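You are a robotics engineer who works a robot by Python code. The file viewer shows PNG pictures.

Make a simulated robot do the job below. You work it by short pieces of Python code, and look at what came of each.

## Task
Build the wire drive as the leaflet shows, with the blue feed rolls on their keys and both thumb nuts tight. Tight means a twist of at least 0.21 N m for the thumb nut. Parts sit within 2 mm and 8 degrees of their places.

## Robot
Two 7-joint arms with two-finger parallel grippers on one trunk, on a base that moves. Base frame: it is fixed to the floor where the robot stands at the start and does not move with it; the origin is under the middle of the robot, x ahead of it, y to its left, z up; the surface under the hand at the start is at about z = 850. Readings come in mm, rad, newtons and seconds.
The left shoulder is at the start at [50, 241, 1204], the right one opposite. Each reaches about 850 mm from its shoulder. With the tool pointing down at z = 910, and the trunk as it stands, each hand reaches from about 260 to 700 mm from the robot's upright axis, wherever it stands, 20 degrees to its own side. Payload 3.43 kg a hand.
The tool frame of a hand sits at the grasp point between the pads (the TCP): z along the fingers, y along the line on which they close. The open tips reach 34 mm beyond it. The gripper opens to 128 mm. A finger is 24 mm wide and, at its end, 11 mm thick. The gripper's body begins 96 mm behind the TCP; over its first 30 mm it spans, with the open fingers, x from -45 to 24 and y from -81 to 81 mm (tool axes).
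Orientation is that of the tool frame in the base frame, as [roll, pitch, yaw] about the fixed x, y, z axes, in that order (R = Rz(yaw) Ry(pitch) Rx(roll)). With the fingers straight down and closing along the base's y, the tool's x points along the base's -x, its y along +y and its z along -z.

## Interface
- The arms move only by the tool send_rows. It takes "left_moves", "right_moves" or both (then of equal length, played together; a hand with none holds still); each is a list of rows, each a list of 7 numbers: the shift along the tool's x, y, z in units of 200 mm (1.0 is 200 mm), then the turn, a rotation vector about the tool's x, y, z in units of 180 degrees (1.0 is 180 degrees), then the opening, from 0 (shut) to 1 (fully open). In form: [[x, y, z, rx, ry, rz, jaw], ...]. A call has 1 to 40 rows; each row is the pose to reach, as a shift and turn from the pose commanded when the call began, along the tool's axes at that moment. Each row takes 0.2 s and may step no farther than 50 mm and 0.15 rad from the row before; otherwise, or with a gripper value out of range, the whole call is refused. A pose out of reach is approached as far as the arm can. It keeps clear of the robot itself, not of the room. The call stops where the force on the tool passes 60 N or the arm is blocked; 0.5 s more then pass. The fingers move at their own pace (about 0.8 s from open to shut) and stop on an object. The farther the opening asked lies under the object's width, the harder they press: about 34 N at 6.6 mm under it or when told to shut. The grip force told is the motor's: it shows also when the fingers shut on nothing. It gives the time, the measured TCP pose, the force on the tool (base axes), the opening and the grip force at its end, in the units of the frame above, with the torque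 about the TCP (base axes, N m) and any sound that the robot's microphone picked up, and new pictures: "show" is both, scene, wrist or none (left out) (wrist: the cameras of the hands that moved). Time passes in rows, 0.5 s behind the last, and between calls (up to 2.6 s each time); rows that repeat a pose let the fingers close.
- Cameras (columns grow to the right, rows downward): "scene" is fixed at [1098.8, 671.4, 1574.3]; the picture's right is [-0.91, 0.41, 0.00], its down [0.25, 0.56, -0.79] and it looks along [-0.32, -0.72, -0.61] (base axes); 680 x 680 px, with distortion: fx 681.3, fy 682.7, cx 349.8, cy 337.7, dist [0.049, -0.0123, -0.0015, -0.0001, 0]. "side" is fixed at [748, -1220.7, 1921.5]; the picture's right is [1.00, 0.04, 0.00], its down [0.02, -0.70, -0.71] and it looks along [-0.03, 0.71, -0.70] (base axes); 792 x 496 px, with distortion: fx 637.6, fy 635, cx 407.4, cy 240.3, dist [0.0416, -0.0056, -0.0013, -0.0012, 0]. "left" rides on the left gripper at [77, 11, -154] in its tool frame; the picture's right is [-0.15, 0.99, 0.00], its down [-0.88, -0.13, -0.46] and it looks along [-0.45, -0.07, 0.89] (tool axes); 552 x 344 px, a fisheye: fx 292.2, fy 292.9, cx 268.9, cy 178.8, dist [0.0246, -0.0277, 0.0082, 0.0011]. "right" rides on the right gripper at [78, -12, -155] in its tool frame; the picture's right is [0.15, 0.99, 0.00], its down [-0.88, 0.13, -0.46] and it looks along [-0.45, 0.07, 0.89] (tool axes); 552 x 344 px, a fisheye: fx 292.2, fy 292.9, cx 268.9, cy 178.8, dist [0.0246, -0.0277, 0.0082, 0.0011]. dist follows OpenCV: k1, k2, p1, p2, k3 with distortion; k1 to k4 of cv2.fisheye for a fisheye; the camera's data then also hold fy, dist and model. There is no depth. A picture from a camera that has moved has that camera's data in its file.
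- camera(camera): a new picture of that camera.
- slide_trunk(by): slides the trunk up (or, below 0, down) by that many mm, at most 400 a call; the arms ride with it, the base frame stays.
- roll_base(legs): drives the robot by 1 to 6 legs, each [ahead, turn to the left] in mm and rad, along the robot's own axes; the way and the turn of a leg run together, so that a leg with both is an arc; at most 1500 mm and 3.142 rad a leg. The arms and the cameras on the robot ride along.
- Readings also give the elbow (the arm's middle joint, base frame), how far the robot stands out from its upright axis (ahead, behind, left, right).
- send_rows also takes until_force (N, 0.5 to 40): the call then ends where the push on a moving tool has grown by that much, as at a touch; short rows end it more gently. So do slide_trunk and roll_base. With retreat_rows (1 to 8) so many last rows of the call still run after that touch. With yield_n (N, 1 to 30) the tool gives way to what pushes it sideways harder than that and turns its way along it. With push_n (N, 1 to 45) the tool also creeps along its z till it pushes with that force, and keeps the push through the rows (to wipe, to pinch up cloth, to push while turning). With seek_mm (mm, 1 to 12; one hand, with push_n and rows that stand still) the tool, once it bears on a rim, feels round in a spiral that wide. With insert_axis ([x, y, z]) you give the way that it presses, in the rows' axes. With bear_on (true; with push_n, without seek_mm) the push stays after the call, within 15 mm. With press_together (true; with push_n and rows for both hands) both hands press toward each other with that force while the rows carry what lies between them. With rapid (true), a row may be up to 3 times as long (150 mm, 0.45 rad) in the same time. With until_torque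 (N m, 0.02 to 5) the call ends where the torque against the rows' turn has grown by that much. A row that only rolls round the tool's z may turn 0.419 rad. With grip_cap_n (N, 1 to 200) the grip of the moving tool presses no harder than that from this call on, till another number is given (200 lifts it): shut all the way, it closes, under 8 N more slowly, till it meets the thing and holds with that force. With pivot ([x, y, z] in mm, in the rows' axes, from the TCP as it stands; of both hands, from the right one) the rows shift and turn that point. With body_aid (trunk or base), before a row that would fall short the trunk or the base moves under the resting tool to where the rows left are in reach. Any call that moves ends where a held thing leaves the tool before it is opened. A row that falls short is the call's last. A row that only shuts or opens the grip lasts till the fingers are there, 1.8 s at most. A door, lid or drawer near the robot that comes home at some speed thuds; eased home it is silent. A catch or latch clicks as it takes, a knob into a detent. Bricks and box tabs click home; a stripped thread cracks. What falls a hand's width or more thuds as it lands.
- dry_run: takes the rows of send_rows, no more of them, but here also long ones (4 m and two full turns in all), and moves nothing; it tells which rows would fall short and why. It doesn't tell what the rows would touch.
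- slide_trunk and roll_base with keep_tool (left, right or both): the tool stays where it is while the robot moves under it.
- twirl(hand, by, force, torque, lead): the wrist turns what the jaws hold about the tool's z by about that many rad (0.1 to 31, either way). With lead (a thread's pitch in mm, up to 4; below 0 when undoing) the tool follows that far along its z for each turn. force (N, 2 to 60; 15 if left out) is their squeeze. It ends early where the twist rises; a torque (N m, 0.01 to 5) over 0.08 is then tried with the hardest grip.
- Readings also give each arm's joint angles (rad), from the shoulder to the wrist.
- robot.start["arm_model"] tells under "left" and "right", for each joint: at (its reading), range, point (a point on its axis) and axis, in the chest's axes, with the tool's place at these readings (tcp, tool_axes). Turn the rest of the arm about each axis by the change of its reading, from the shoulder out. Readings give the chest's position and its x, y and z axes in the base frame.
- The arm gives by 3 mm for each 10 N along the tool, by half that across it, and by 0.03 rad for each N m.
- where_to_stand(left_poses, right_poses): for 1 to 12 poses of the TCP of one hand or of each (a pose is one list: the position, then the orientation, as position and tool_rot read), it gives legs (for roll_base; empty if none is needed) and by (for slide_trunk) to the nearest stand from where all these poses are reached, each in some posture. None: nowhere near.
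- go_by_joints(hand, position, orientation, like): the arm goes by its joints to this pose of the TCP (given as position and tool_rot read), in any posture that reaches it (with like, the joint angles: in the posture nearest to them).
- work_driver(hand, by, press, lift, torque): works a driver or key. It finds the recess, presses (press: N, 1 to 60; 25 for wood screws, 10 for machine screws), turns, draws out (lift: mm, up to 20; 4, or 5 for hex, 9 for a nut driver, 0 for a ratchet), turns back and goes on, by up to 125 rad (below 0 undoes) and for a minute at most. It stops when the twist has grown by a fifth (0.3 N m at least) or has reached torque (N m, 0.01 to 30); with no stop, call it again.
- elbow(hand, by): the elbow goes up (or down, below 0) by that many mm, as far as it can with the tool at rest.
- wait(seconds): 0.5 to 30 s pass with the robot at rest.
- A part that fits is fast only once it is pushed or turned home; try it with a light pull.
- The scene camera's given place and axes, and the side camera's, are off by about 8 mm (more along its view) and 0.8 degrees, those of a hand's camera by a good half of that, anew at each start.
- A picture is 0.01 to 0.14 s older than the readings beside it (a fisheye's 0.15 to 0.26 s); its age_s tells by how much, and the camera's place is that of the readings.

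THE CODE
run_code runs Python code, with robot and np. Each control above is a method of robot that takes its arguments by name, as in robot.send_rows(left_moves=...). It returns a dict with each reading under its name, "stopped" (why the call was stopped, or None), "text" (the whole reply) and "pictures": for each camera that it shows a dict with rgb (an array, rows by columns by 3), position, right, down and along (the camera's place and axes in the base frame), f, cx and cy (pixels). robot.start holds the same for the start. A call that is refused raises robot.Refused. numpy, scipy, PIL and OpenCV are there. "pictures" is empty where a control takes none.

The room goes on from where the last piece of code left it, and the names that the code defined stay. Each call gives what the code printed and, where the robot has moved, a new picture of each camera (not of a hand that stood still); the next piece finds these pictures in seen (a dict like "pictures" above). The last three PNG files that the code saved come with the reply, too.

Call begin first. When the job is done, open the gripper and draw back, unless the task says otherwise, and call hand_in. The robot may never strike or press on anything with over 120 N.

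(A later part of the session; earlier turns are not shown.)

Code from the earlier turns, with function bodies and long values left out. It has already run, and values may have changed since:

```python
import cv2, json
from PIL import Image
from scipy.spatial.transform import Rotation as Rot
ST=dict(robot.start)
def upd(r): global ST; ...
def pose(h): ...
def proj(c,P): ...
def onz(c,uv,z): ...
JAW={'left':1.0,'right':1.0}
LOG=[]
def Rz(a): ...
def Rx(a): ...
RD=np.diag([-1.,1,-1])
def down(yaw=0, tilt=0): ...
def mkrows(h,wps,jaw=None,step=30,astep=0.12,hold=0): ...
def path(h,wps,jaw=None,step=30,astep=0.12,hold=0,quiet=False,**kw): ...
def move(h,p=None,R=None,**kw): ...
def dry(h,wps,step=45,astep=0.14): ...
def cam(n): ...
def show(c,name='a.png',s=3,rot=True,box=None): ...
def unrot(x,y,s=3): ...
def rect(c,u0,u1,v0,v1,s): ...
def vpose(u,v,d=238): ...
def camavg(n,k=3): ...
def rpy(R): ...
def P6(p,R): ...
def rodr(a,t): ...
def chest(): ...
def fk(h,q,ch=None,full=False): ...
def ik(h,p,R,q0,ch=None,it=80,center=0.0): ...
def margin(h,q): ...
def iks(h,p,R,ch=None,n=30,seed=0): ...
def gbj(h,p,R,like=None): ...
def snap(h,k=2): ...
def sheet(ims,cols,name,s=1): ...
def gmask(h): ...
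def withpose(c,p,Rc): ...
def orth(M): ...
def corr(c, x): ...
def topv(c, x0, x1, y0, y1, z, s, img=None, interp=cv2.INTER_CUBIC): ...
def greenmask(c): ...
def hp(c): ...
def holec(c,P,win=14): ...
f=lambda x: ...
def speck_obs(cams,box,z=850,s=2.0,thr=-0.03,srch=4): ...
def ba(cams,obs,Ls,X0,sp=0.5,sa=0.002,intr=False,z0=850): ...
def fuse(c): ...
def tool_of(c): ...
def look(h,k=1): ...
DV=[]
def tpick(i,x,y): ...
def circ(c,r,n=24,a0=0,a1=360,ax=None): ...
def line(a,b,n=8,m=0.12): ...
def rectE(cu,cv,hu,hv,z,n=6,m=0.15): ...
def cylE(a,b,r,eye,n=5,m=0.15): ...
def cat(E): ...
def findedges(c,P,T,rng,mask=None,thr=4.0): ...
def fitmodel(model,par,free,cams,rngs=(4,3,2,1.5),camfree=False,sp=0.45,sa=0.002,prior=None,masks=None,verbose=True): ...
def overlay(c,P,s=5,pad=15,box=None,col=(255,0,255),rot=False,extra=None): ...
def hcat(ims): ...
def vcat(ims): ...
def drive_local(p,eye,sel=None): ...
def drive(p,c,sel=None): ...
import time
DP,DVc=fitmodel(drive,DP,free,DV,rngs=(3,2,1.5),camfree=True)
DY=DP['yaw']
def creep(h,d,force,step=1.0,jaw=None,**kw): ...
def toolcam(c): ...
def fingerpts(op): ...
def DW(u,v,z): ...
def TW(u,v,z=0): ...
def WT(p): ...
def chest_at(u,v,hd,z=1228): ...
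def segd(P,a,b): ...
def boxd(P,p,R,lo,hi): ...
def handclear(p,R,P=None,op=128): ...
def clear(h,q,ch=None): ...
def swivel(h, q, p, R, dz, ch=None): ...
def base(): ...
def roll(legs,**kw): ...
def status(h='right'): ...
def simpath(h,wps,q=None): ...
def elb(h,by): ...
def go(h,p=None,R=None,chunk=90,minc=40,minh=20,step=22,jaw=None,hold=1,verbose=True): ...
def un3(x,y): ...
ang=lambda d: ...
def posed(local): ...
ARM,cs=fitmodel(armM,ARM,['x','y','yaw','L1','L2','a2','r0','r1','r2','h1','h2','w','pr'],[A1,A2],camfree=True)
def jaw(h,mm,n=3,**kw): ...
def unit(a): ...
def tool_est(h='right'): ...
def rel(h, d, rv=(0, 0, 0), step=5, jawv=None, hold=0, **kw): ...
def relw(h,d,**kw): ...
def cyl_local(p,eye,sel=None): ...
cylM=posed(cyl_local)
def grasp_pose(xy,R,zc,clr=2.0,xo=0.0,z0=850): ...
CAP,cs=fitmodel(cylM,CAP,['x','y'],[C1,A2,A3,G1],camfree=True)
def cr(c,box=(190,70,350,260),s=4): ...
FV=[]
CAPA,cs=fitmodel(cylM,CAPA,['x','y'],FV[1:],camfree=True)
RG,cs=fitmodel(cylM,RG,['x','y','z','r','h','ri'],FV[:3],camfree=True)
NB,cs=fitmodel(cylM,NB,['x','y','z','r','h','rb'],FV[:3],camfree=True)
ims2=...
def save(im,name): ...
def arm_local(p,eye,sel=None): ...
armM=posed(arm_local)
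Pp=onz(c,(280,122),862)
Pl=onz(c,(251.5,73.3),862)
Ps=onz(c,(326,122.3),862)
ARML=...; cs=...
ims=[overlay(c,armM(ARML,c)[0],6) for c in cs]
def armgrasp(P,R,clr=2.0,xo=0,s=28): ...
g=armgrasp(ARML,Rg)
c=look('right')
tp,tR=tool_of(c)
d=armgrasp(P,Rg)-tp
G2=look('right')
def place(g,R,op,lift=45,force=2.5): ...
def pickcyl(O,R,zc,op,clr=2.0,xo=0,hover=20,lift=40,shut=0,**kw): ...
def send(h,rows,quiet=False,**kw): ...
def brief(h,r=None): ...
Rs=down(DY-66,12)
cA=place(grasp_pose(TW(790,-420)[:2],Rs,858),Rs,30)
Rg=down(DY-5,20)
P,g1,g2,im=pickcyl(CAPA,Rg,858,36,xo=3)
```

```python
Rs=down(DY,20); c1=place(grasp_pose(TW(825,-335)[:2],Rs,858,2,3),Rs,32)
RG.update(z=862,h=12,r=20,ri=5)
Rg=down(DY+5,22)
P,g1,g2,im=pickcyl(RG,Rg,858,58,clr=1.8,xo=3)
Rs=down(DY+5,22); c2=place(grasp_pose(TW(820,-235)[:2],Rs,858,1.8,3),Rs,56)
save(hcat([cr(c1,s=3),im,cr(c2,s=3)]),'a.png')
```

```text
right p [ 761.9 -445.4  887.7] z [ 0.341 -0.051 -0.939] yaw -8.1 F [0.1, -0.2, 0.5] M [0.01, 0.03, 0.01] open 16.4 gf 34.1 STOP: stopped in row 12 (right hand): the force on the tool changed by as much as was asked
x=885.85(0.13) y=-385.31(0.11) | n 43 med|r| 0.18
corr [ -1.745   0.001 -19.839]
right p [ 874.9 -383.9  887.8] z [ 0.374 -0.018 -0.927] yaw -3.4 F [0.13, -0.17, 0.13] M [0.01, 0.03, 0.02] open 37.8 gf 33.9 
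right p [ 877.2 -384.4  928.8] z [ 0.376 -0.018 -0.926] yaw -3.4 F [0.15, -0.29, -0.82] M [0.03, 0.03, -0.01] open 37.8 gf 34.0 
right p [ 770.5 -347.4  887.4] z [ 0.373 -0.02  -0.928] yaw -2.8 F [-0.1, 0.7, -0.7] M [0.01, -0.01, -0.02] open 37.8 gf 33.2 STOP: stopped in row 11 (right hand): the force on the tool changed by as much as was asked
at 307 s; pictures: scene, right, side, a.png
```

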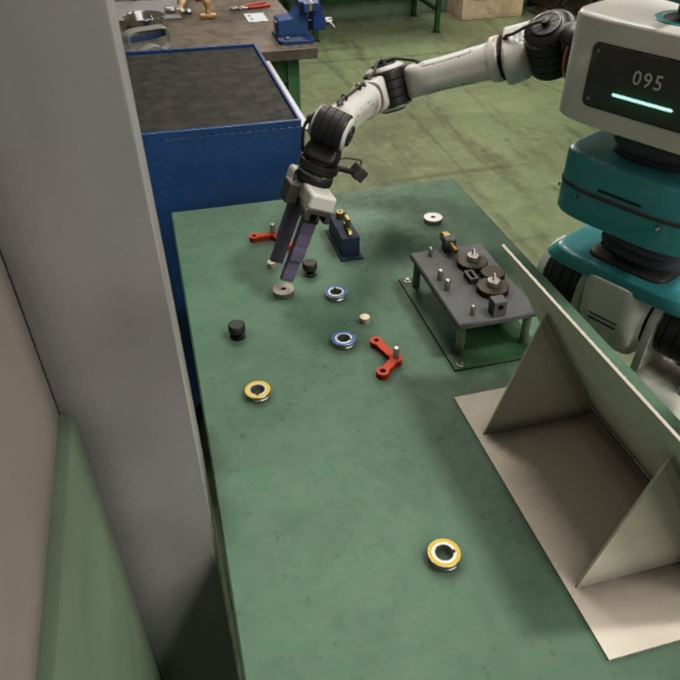

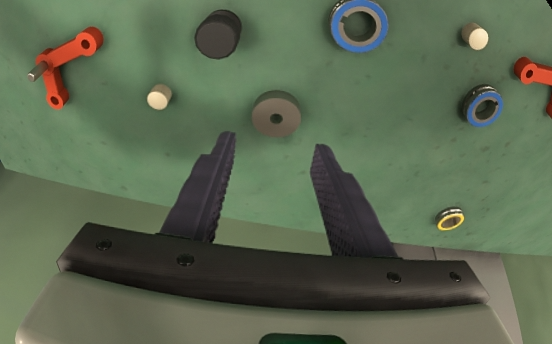

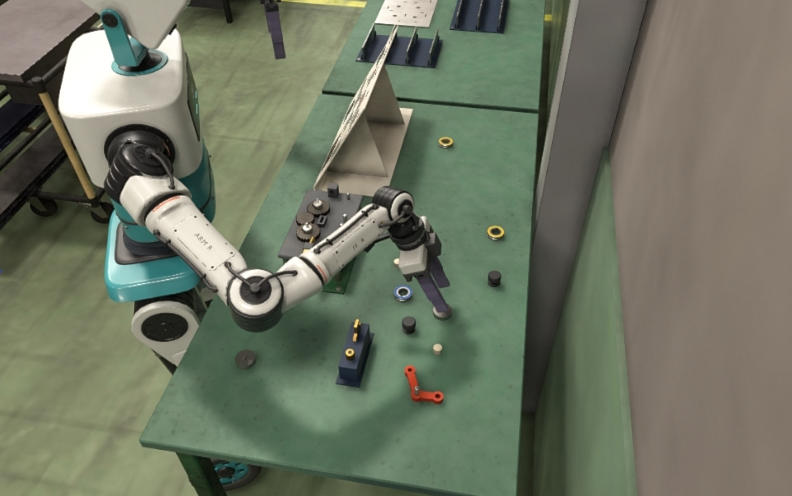

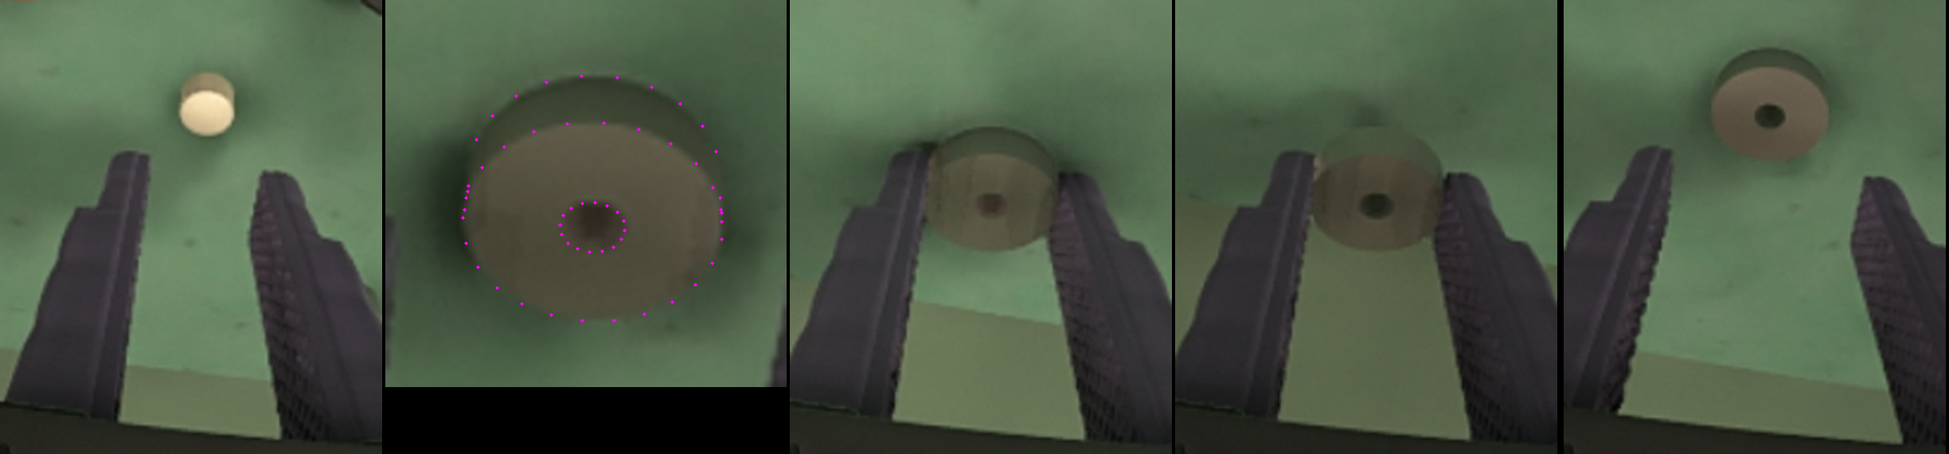

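```python
NB.update(z=876,h=26,r=13.9,rb=13.1)
NB,_=fitmodel(cylM,NB,['x','y'],FV[:2],camfree=True)
Rg=down(DY+17,25)
go('right',TW(860,-170,960),Rg,verbose=False)
P,g1,g2,im=pickcyl(NB,Rg,869,48,clr=8,xo=2,hover=26)
Rs=Rg; c2=place(grasp_pose(TW(800,-135)[:2],Rs,869,8,2),Rs,46)
save(hcat([im,cr(c2,s=3)]),'a.png')
```

```text
x=895.92(0.62) y=-256.93(0.55) | n 73 med|r| 0.19
x=894.08(0.17) y=-255.85(0.14) | n 38 med|r| 0.29
corr [ -1.005   0.6   -24.873]
right p [ 885.8 -256.7  894.4] z [ 0.419  0.07  -0.905] yaw 8.9 F [0.25, 0.1, 0.07] M [0.0, 0.02, 0.04] open 27.5 gf 34.2 
right p [ 886.5 -257.2  935.2] z [ 0.419  0.07  -0.905] yaw 8.9 F [0.0, 0.59, 0.06] M [-0.03, -0.03, -0.02] open 27.5 gf 34.2 
right p [ 764.9 -246.   893.5] z [ 0.421  0.067 -0.904] yaw 8.8 F [0.1, -0.2, 0.8] M [0.0, -0.02, 0.0] open 27.5 gf 33.8 STOP: stopped in row 11 (right hand): the force on the tool changed by as much as was asked
at 325 s; pictures: scene, right, side, a.png
```

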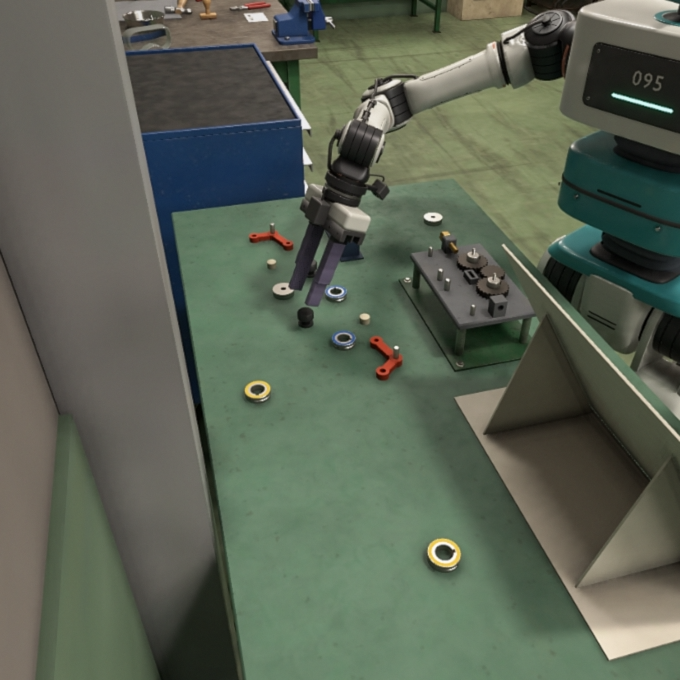

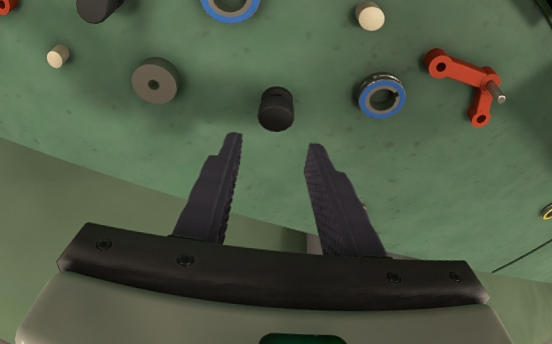

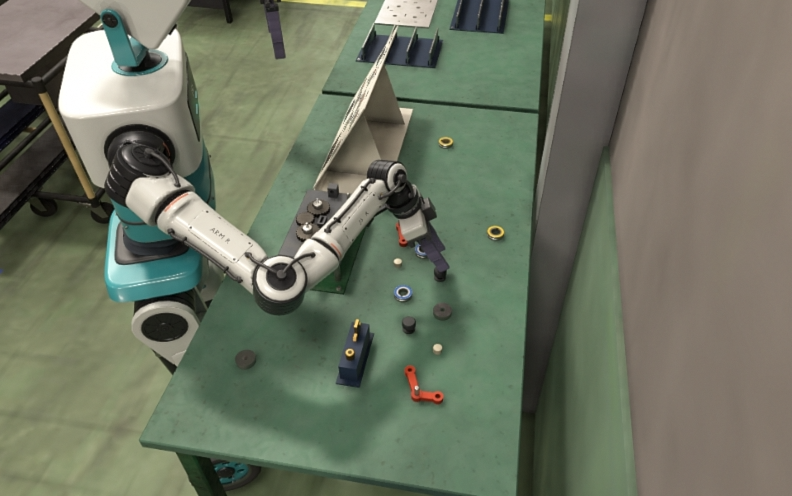

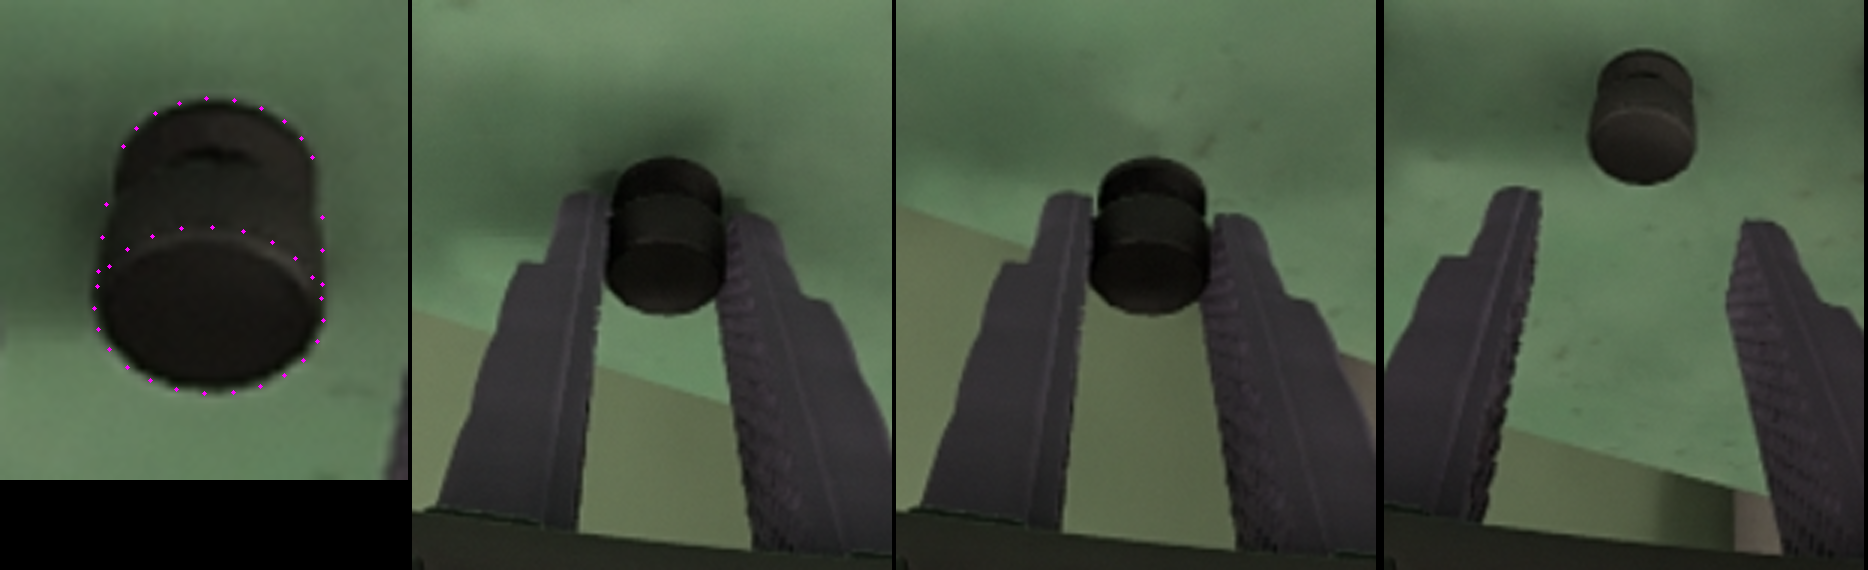

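```python
go('right',TW(680,-130,1010),down(DY,0),jaw=1.0)
elb('right',60)
DV2=[]
for u,v,z,yw,tl in[(100,-20,1000,0,0),(110,-70,1000,0,0),(110,40,1000,10,0),(60,-20,1000,50,0),(40,-20,1000,100,0),(40,50,1000,80,0),(-10,-30,1000,150,0),(0,0,1000,0,30)]:
    go('right',DW(u,v,z),down(DY+yw,tl),hold=3,verbose=False); DV2.append(look('right'))
status()
def drive_local(p,eye,sel=None):
    E={}
    pl=rectE(p['pu0'],0,p['pu'],p['pv'],p['zp'],14,0.05); P,T=cat(pl); N=np.c_[T[:,1],-T[:,0],0*T[:,0]]; f=((eye-P)*N).sum(1)>-5
    P=P.copy(); P[f,2]=-5000; P[f,0]=-9000  # side wall faces the camera: leave out
    E['plate']=[(P,T)]
    E['slot']=rectE(0,0,p['su'],p['sv'],p['zs'],4,0.25)+rectE(0,0,p['ou'],p['ov'],p['zs'],5)
    E['blk']=rectE(p['bu'],p['bv'],p['bhu'],p['bhv'],p['bz'],5)
    for s,nm in((1,'L'),(-1,'R')):
        E['hub'+nm]=[circ((p['hu'],s*p['hv'],p['hz']),p['hr'],24)]
        E['pin'+nm]=[]
        for u,v,z,r in((p['iu'],s*p['iv'],p['iz'],p['ir']),(p['qu'],s*p['qv'],p['qz'],p['qr'])):
            a=np.degrees(np.arctan2(eye[1]-v,eye[0]-u))
            E['pin'+nm]+=cylE((u,v,927),(u,v,z-1),r,eye,3)+[circ((u,v,z),r,7,a+100,a+260),circ((u,v,p['zb']),r,5,a-60,a+60)]
    return cat([e for k in E if sel is None or k in sel for e in E[k]])
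DP2=dict(DP,zb=925.5,iu=49.3,iv=16,ir=3.9,qu=37.6,qv=93.8,qr=2.9,iz=943,qz=942,zp=924)
P,cs=fitmodel(drive,DP2,['x','y','yaw'],DV2,rngs=(4,3,2),camfree=True)
DP2.update(x=P['x'],y=P['y'],yaw=P['yaw'])
save(vcat([hcat([overlay(c,drive(DP2,c,['pinL','pinR','slot','hubL','hubR'])[0],4,pad=8) for c in cs[:2]]),hcat([overlay(c,drive(DP2,c,['pinL','pinR','slot','hubL','hubR'])[0],4,pad=8) for c in (cs[3],cs[7])])]),'a.png')
```

```text
right p [ 655.5 -223.  1009.1] z [-0.004 -0.003 -1.   ] yaw -7.7 F [0.2, 0.6, 0.2] M [-0.02, -0.01, -0.02] open 127.3 gf 0.0 
  q [ 1.267  0.723 -1.084  1.689  1.372 -1.874  1.316] m 0.13 elbow [ 589. -401. 1160.] clear [457. 246. 177.] tcp(T) [ 680.3 -128.8 1009.1] chest z 1224.9
elbow by 60 None
  q [ 1.48   0.777 -1.382  1.689  1.522 -1.705  1.337] m 0.30 elbow [ 592. -413. 1208.] clear [470. 248. 179.] tcp(T) [ 679.2 -129.9 1009.7] chest z 1225.5
  q [ 1.703  0.394 -1.773  2.349  1.197 -1.761  2.381] m 0.16 elbow [ 602. -296. 1261.] clear [388. 240. 114.] tcp(T) [519.3 -81.6 998.5] chest z 1226.5
x=503.65(0.21) y=-153.31(0.21) yaw=-8.19(0.05) | n 1308 med|r| 0.29
at 347 s; pictures: scene, right, side, a.png
```

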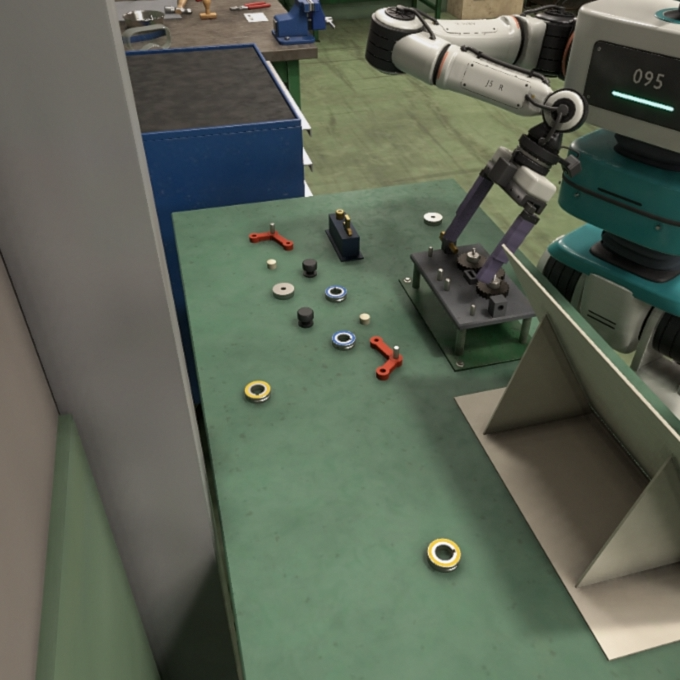

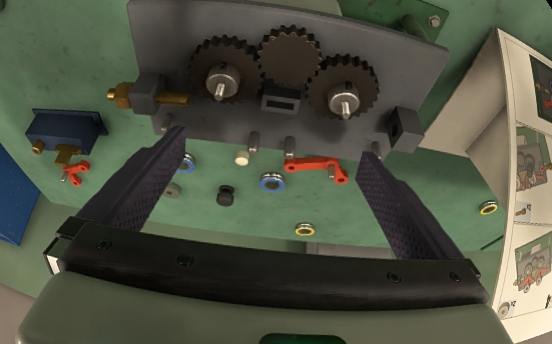

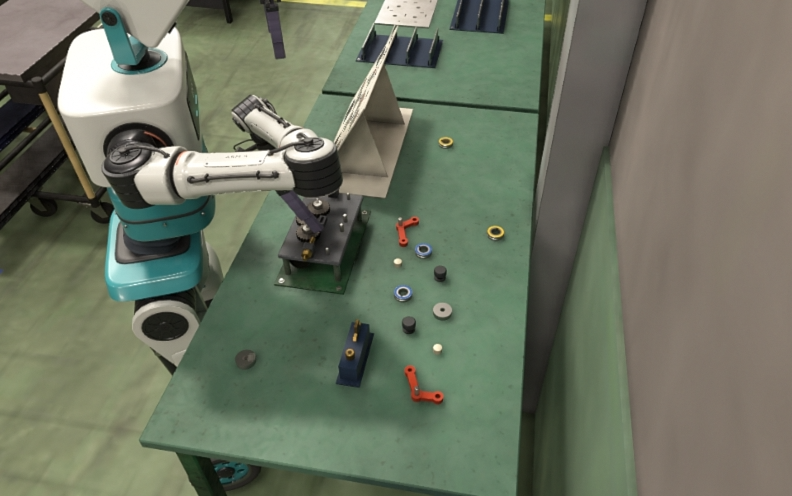

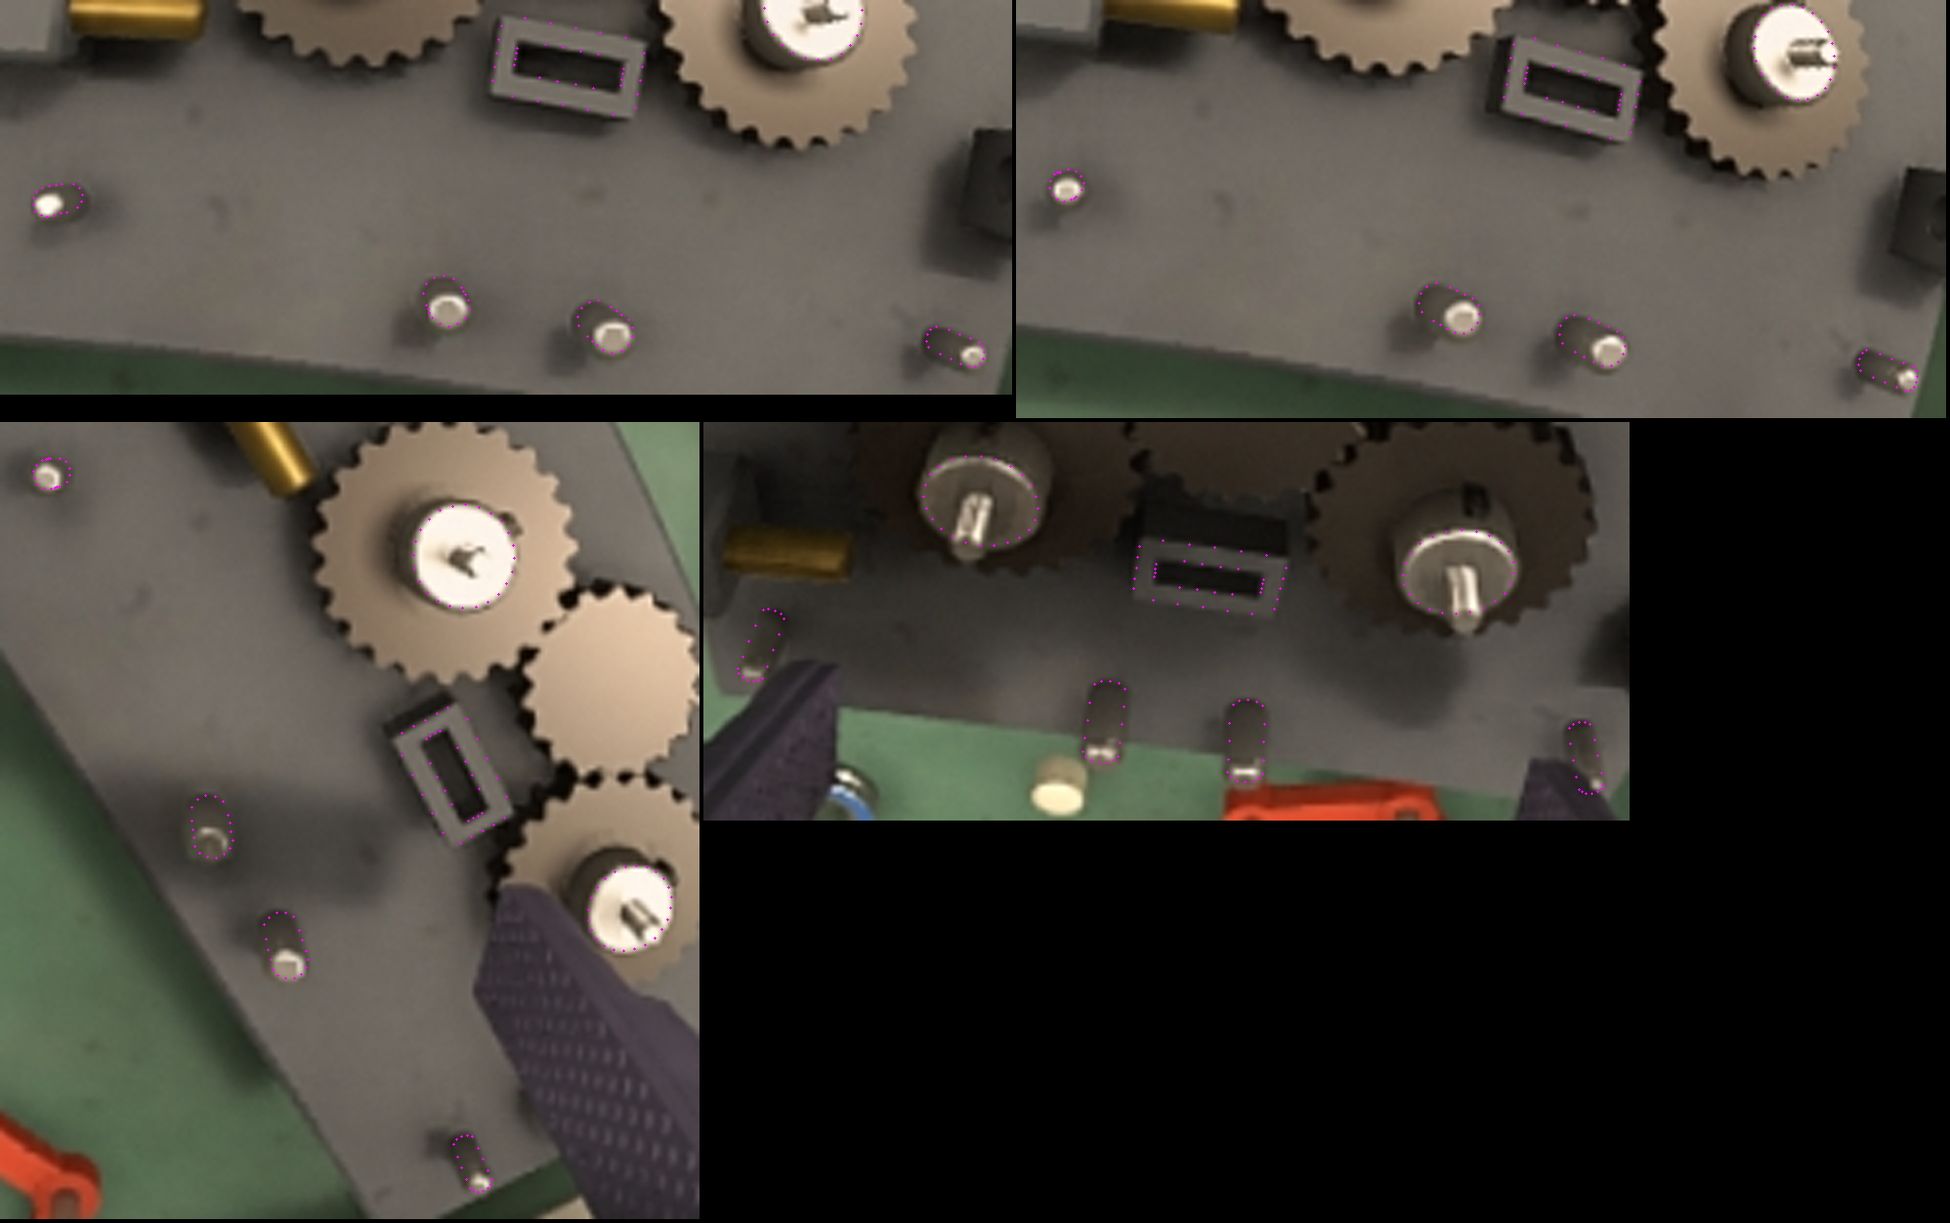

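```python
go('right',DW(80,-10,1010),down(DY+40,0),verbose=False)
free=[k for k in DP2]
t0=time.time(); DP3,cs=fitmodel(drive,DP2,free,DV+DV2,rngs=(2.5,1.8,1.3),camfree=True); print(time.time()-t0)
print('pin distance',np.hypot(DP3['iu']-DP3['qu'],DP3['iv']-DP3['qv']))
d=np.array([np.r_[a['position']-b['position']] for a,b in zip(cs,DV+DV2)]); print(d[:13].mean(0),d[13:].mean(0),d.std(0))
go('right',TW(692,-15,960),down(DY+108),jaw=36/128,verbose=False)
go('right',TW(692,-15,908),down(DY+108),hold=3)
c=look('right'); p0=TW(692,-16)+unit(DY+108)*28
ARMR=dict(ARML,x=p0[0],y=p0[1],yaw=DY-72,a2=114,r0=10.6,L1=54.2,L2=39.2)
ARMR,_=fitmodel(armM,ARMR,['x','y','yaw'],[c],rngs=(5,3,2,1.5)); save(overlay(c,armM(ARMR,c)[0],6),'a.png')
```

```text
x=503.14(0.14) y=-153.38(0.14) yaw=-8.10(0.03) zp=922.12(0.49) pu=68.65(0.14) pu0=-0.82(0.05) pv=114.26(0.23) zs=936.01(0.41) su=3.35(0.04) sv=10.30(0.04) ou=7.81(0.04) ov=13.86(0.04) hu=-20.72(0.05) hv=41.88(0.08) hz=946.93(0.39) hr=9.89(0.03) iu=49.90(0.10) iv=15.91(0.05) iz=943.96(0.44) ir=3.19(0.04) qu=38.03(0.08) qv=93.71(0.17) qz=942.02(0.45) qr=2.07(0.04) bu=-0.10(0.06) bv=101.81(0.21) bhu=10.87(0.05) bhv=9.96(0.05) bz=952.72(0.42) zb=921.26(0.48) | n 3488 med|r| 0.19
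63.6008358001709
pin distance 78.70205185814208
[0.099 0.01  0.047] [-0.161 -0.016 -0.076] [0.365 0.454 0.319]
right p [ 682.4 -111.6  908.6] z [-0.001  0.002 -1.   ] yaw 99.9 F [-0.21, 0.06, -0.42] M [0.0, -0.01, -0.03] open 36.0 gf 0.1 
  q [ 1.503  0.391 -1.728  1.281  1.564 -1.375 -0.552] m 0.63 elbow [ 602. -296. 1202.] clear [370. 120. 117.] tcp(T) [691.3 -14.7 908.6] chest z 1224.6
x=678.27(0.11) y=-86.14(0.11) yaw=-80.27(0.16) | n 62 med|r| 0.17
at 353 s; pictures: scene, right, side, a.png
```

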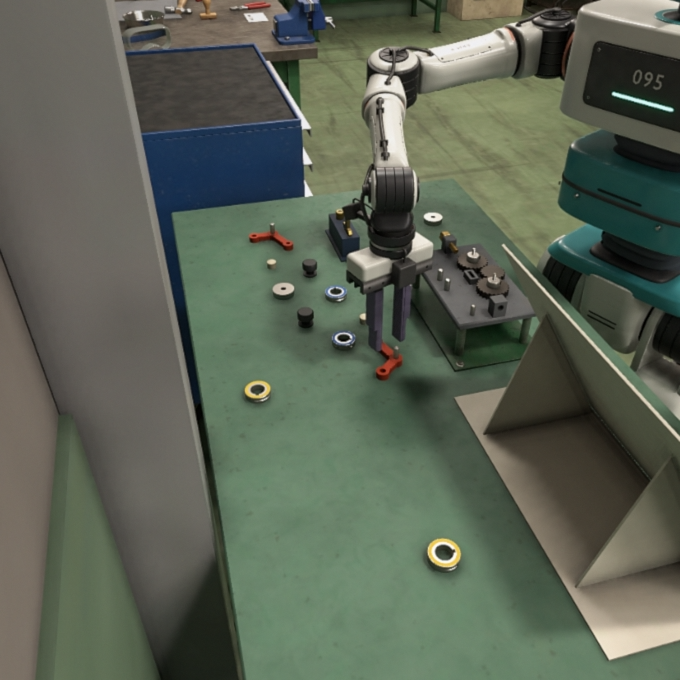

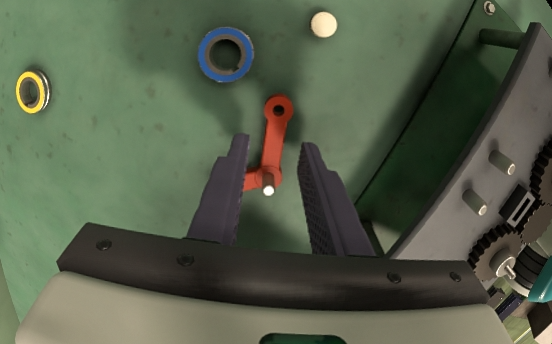

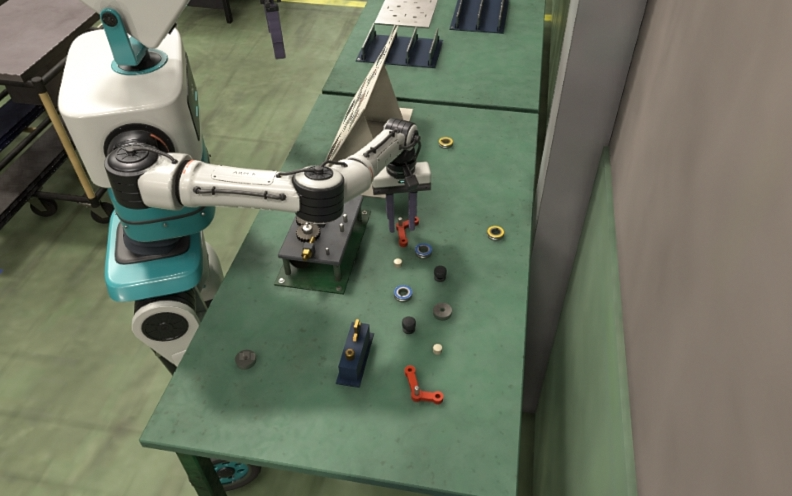

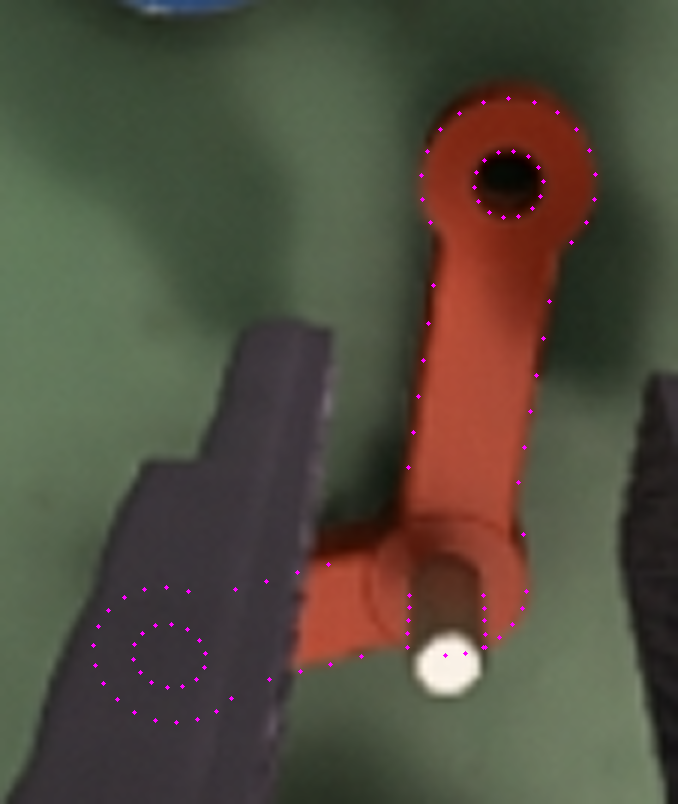

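```python
DP.update(DP3); DY=DP['yaw']
def gripmask(c,extra=None,grow=4):
    tc=toolcam(c); op=c['open']; m=np.zeros((344,552),np.uint8)
    cv2.fillPoly(m,[np.array([(0,344),(5,310),(55,262),(85,218),(185,235),(380,252),(470,255),(495,300),(530,344)],np.int32)],255)
    for s in(1,-1):
        for (z0,z1,th) in[(34,10,11.5),(10,-100,19)]:
            P=np.array([(x,s*(op/2+y),z) for x in(-12.5,12.5) for y in(-0.3,th) for z in np.linspace(z0,z1,6)])
            cv2.fillConvexPoly(m,cv2.convexHull(np.round(proj(tc,P)).astype(np.int32)),255)
    for P in extra or []: cv2.fillConvexPoly(m,cv2.convexHull(np.round(proj(tc,P)).astype(np.int32)),255)
    if grow: m=cv2.dilate(m,np.ones((2*grow+1,2*grow+1),np.uint8))
    return 255-m
def inhand(model,par,free,c,grow=1,**kw):
    tc=toolcam(c); tc.pop('sm',None); tc['mask']=gripmask(c,grow=grow)
    P,_=fitmodel(model,par,free,[tc],**kw); return P,tc
ARMR.update(L1=54.8,L2=39.3,a2=112.8)
c=look('right'); c['mask']=gripmask(c,grow=2); ARMR,_=fitmodel(armM,ARMR,['x','y','yaw'],[c],rngs=(2,1.5))
tp,tR=tool_of(c); Rg=down(ARMR['yaw']+180); d=armgrasp(ARMR,Rg,clr=2.5,s=28)-tp
rv=Rot.from_matrix(tR.T@Rg).as_rotvec(); print(d,rv)
rel('right',tR.T@d,rv,step=3,until_force=4)
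jaw('right',0,6); g1=look('right'); zg=tool_of(g1)[0][2]; print('grip z',zg)
relw('right',(0,0,40),step=8,hold=2); g2=look('right')
H=dict(ARMR,R0=RD,x=-28,y=0,z=zg-862,yaw=180)
H,tc=inhand(armM,H,['x','y','yaw'],g2,rngs=(3,2,1.5))
H2,tc=inhand(armM,dict(H,sel=['h1','h2','b1','b2']),['x','y','yaw','L1','L2','h1','h2'],g2,rngs=(2,1.5))
save(overlay(tc,armM(H,tc)[0],8),'a.png')
```

```text
x=678.13(0.12) y=-85.56(0.11) yaw=-80.21(0.16) | n 59 med|r| 0.13
[  0.619  -1.384 -22.278] [-0.     0.002  0.001]
right p [ 682.6 -113.2  887.4] z [-0.001  0.002 -1.   ] yaw 99.9 F [0.2, -0.2, -0.3] M [-0.03, 0.0, 0.0] open 36.0 gf 0.1 
right p [ 683.8 -112.4  887.1] z [-0.001  0.002 -1.   ] yaw 99.9 F [0.14, -0.07, 0.15] M [0.02, 0.05, -0.01] open 14.2 gf 34.0 
grip z 886.6494387924513
right p [ 684.  -112.5  925.8] z [-0.001 -0.    -1.   ] yaw 99.9 F [0.08, 0.25, -0.27] M [0.0, -0.01, -0.01] open 14.2 gf 33.8 
x=-28.21(0.13) y=-0.39(0.11) yaw=179.16(0.14) | n 54 med|r| 0.33
x=-29.03(11.89) y=-1.53(10.92) yaw=178.06(10.89) L1=55.38(12.25) L2=37.85(14.49) h1=4.25(0.10) h2=4.95(0.21) | n 45 med|r| 0.10
at 358 s; pictures: scene, right, side, a.png
```

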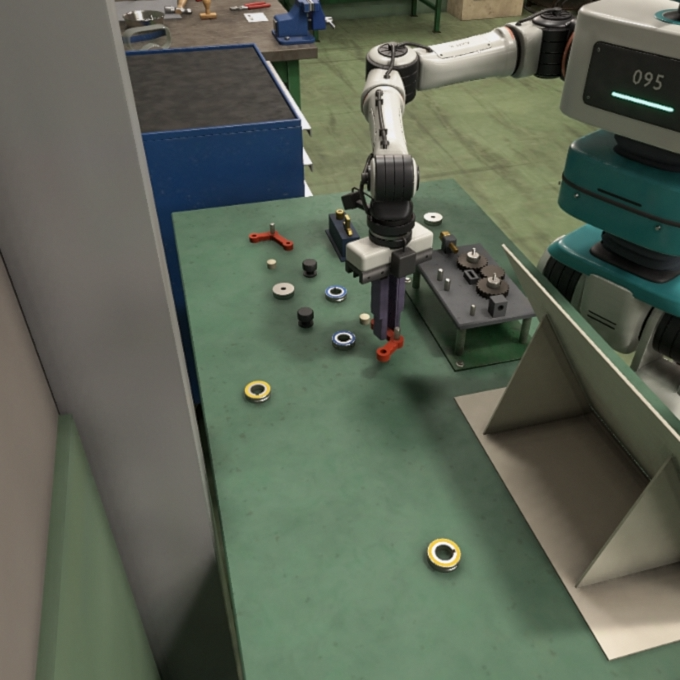

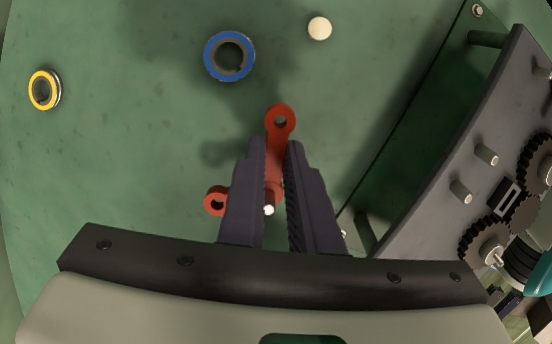

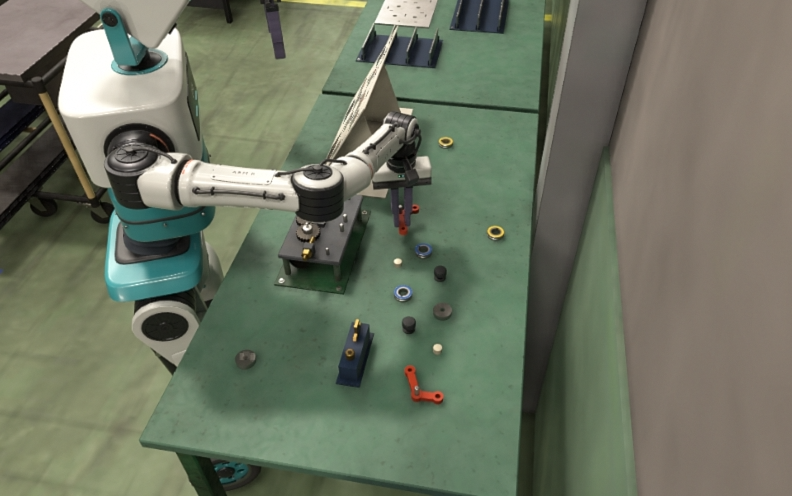

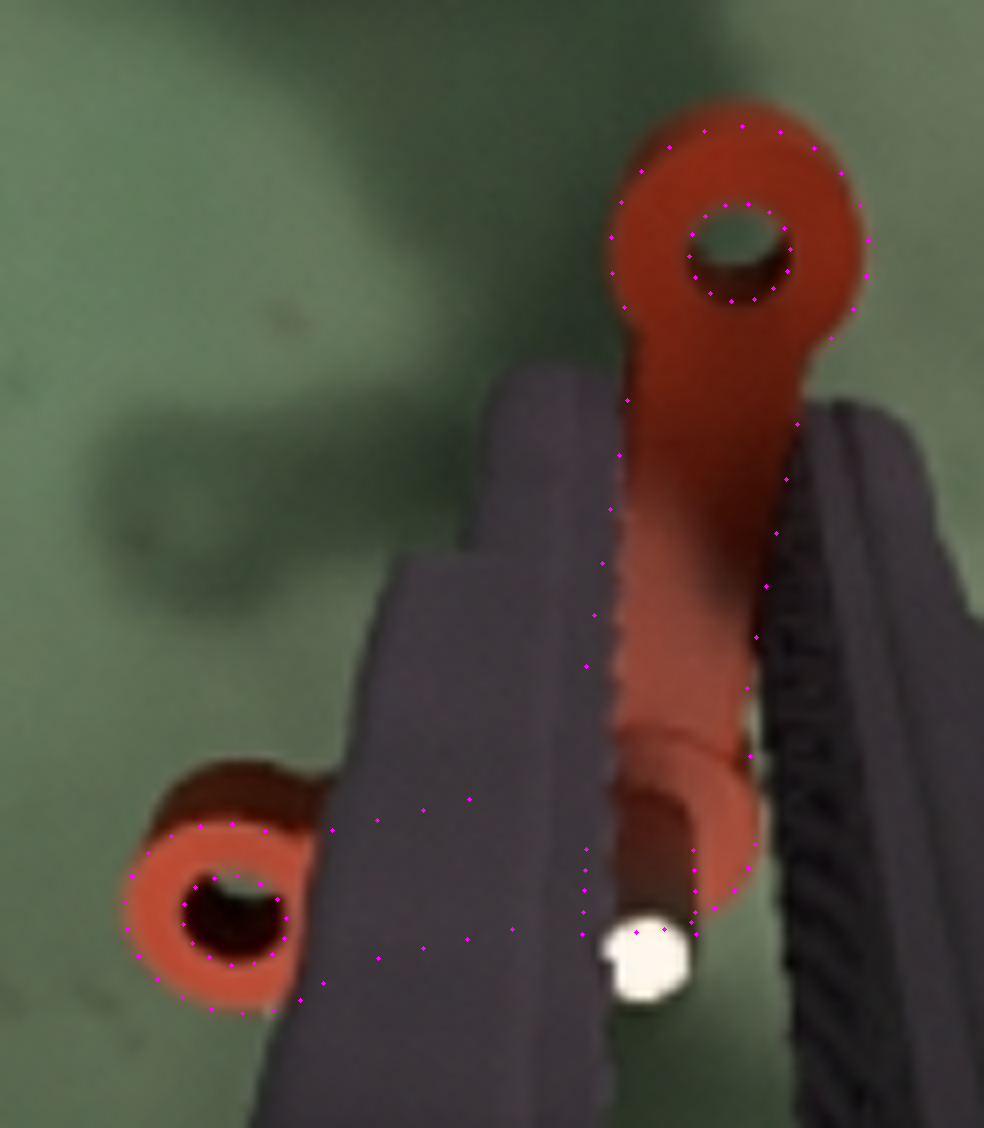

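```python
def holes(H):
    R=H['R0']@Rz(H['yaw']); o=np.array([H['x'],H['y'],H['z']]); return o+R@np.array([H['L1'],0,0]),o+R@(unit(H['a2'])*H['L2'])
def fit2(t1,t2,w1,w2):
    # upright tool pose that brings tool points t1,t2 onto world points w1,w2
    a=ang(w2-w1)-ang(RD@(t2-t1)); R=down(a); return (w1+w2)/2-R@(t1+t2)/2,R
def register(c,sel=None,extra=None,verbose=False,rngs=(3,2,1.3)):
    c=dict(c); c['mask']=gripmask(c,extra)
    _,cs=fitmodel(lambda p,k:drive(p,k,sel),DP,[],[c],rngs=rngs,camfree=True,verbose=verbose); k=cs[0]
    k['dreg']=np.r_[tool_of(k)[0]-tool_of(c)[0]]
    return k
def armhull(H):
    R=H['R0']@Rz(H['yaw']); o=np.array([H['x'],H['y'],H['z']]); out=[]
    for e in(np.array([H['L1'],0,0]),unit(H['a2'])*H['L2']):
        P=np.vstack([circ(q+[0,0,z],11,12)[0] for q in(e,np.zeros(3)) for z in(0,-12)]); out.append(P@R.T+o)
    out.append(np.vstack([circ((0,0,z),5,12)[0] for z in(0,24)])@R.T+o); return out
def servo(pT,RT,sel=None,extra=None,n=3,tol=0.3,anchor=(0,0,34)):
    for i in range(n+1):
        k=register(look('right'),sel,extra); tp,tR=tool_of(k); a=np.array(anchor,float)
        err=(pT+RT@a)-(tp+tR@a); rv=Rot.from_matrix(tR.T@RT).as_rotvec()
        print('  servo err',err,'rot(mrad)',rv*1000,'reg',k['dreg'])
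        if (np.linalg.norm(err[:2])<tol and abs(err[2])<1 and abs(rv[2])<0.005 and np.linalg.norm(rv)<0.008) or i==n: break
        rel('right',tR.T@(pT-tp),rv,step=3,hold=3,quiet=True)
    return k
t1,t2=holes(H2); print(t1,t2,np.linalg.norm(t1-t2))
s=-1
pT,RT=fit2(t1,t2,DW(38,s*93.8,960),DW(49.9,s*15.95,960)); print(WT(pT))
go('right',pose('right')[0]*[1,1,0]+[0,0,1010],None,verbose=False)
go('right',pT+[0,0,25],RT,verbose=False)
go('right',pT,RT,hold=3,step=8)
k=servo(pT,RT,extra=armhull(H))
save(overlay(k,drive(DP,k,['pinR','pinL','slot','hubL','hubR'])[0],5,extra=np.vstack([circ(DW(38,s*93.8,960),4,16)[0],circ(DW(49.9,s*15.95,960),5,16)[0]])),'a.png')
```

```text
[26.314  0.341 24.649] [-42.51  -36.896  24.649] 78.25172389614208
[ 549.219 -149.587  984.649]
right p [ 522.1 -227.9  985.5] z [-0.002  0.005 -1.   ] yaw 101.8 F [-0.1, 0.22, -1.11] M [-0.03, 0.0, 0.0] open 14.2 gf 34.3 
  q [ 1.658  0.899 -1.684  2.204  1.588 -1.497 -0.178] m 0.31 elbow [ 581. -448. 1244.] clear [486. 245. 201.] tcp(T) [ 549.  -152.   985.5] chest z 1224.5
  servo err [-0.203  1.559 -0.732] rot(mrad) [-0.182  4.957  3.795] reg [0.382 0.744 0.455]
  servo err [-0.777  0.392 -0.176] rot(mrad) [-1.636 -9.265  4.123] reg [-0.032  0.251  0.275]
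  servo err [ 0.052 -0.011 -0.397] rot(mrad) [ 0.939  3.03  -5.429] reg [-0.421 -0.271 -0.012]
  servo err [0.032 0.088 0.129] rot(mrad) [1.706 2.018 4.224] reg [-0.525  0.163  0.329]
at 366 s; pictures: scene, right, side, a.png
```

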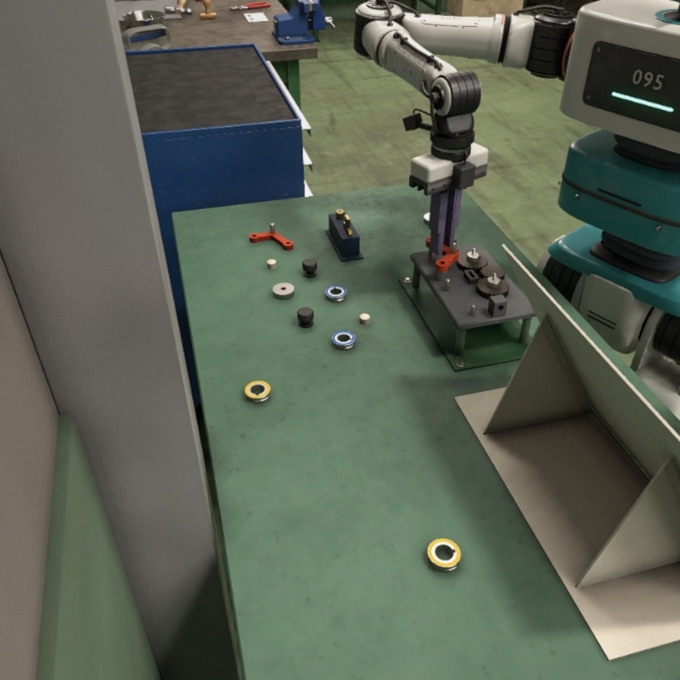

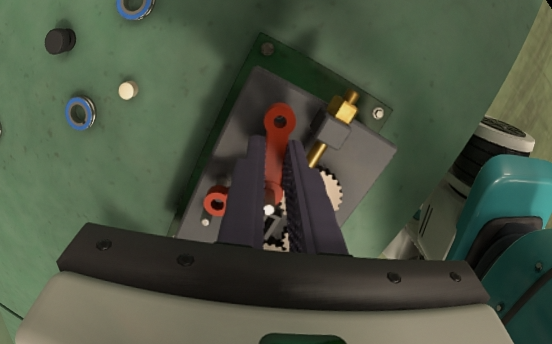

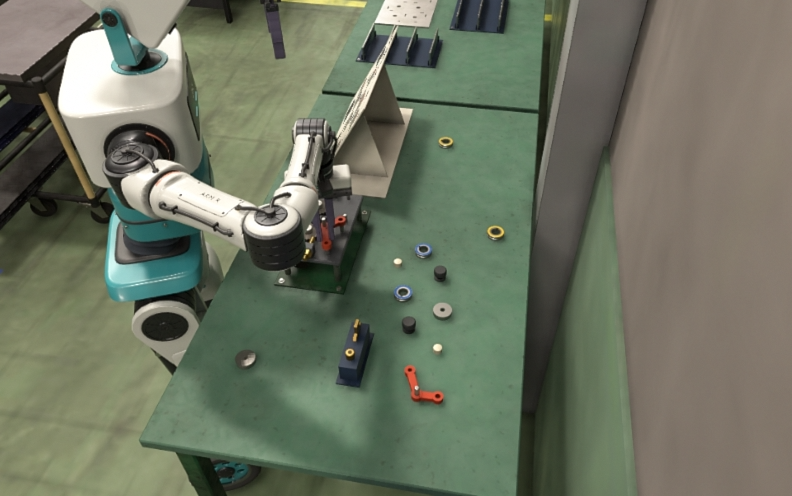

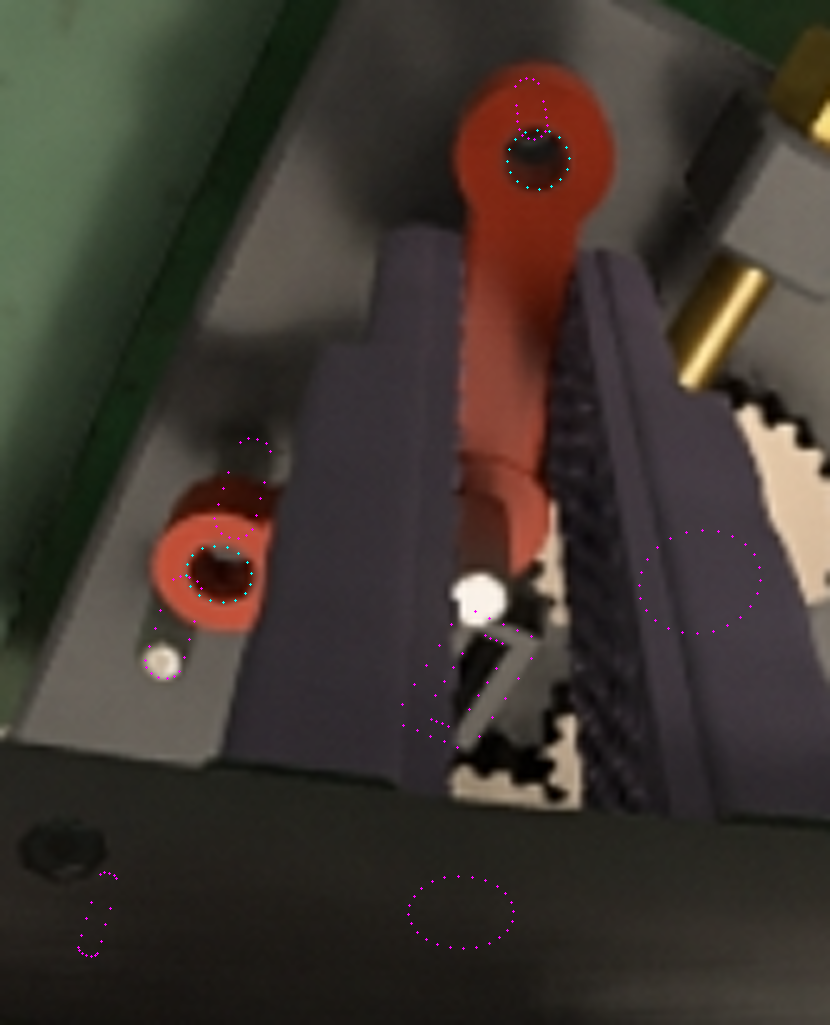

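```python
z0=pose('right')[0][2]
r=creep('right',(0,0,-28),5,0.8); print('went',z0-pose('right')[0][2])
k=register(look('right'),extra=armhull(H)); print('top of arm z',tool_of(k)[0][2]-H['z'])
save(cr(k,(170,70,380,260),5),'a.png')
```

```text
right p [ 522.8 -226.2  979.4] z [ 0.005  0.003 -1.   ] yaw 101.4 F [0.3, -0.7, -0.1] M [-0.03, -0.03, -0.05] open 14.2 gf 34.1 STOP: stopped in row 9 (right hand): the force on the tool changed by as much as was asked
went 5.5
top of arm z 955.1278984545186
at 368 s; pictures: scene, right, side, a.png
```

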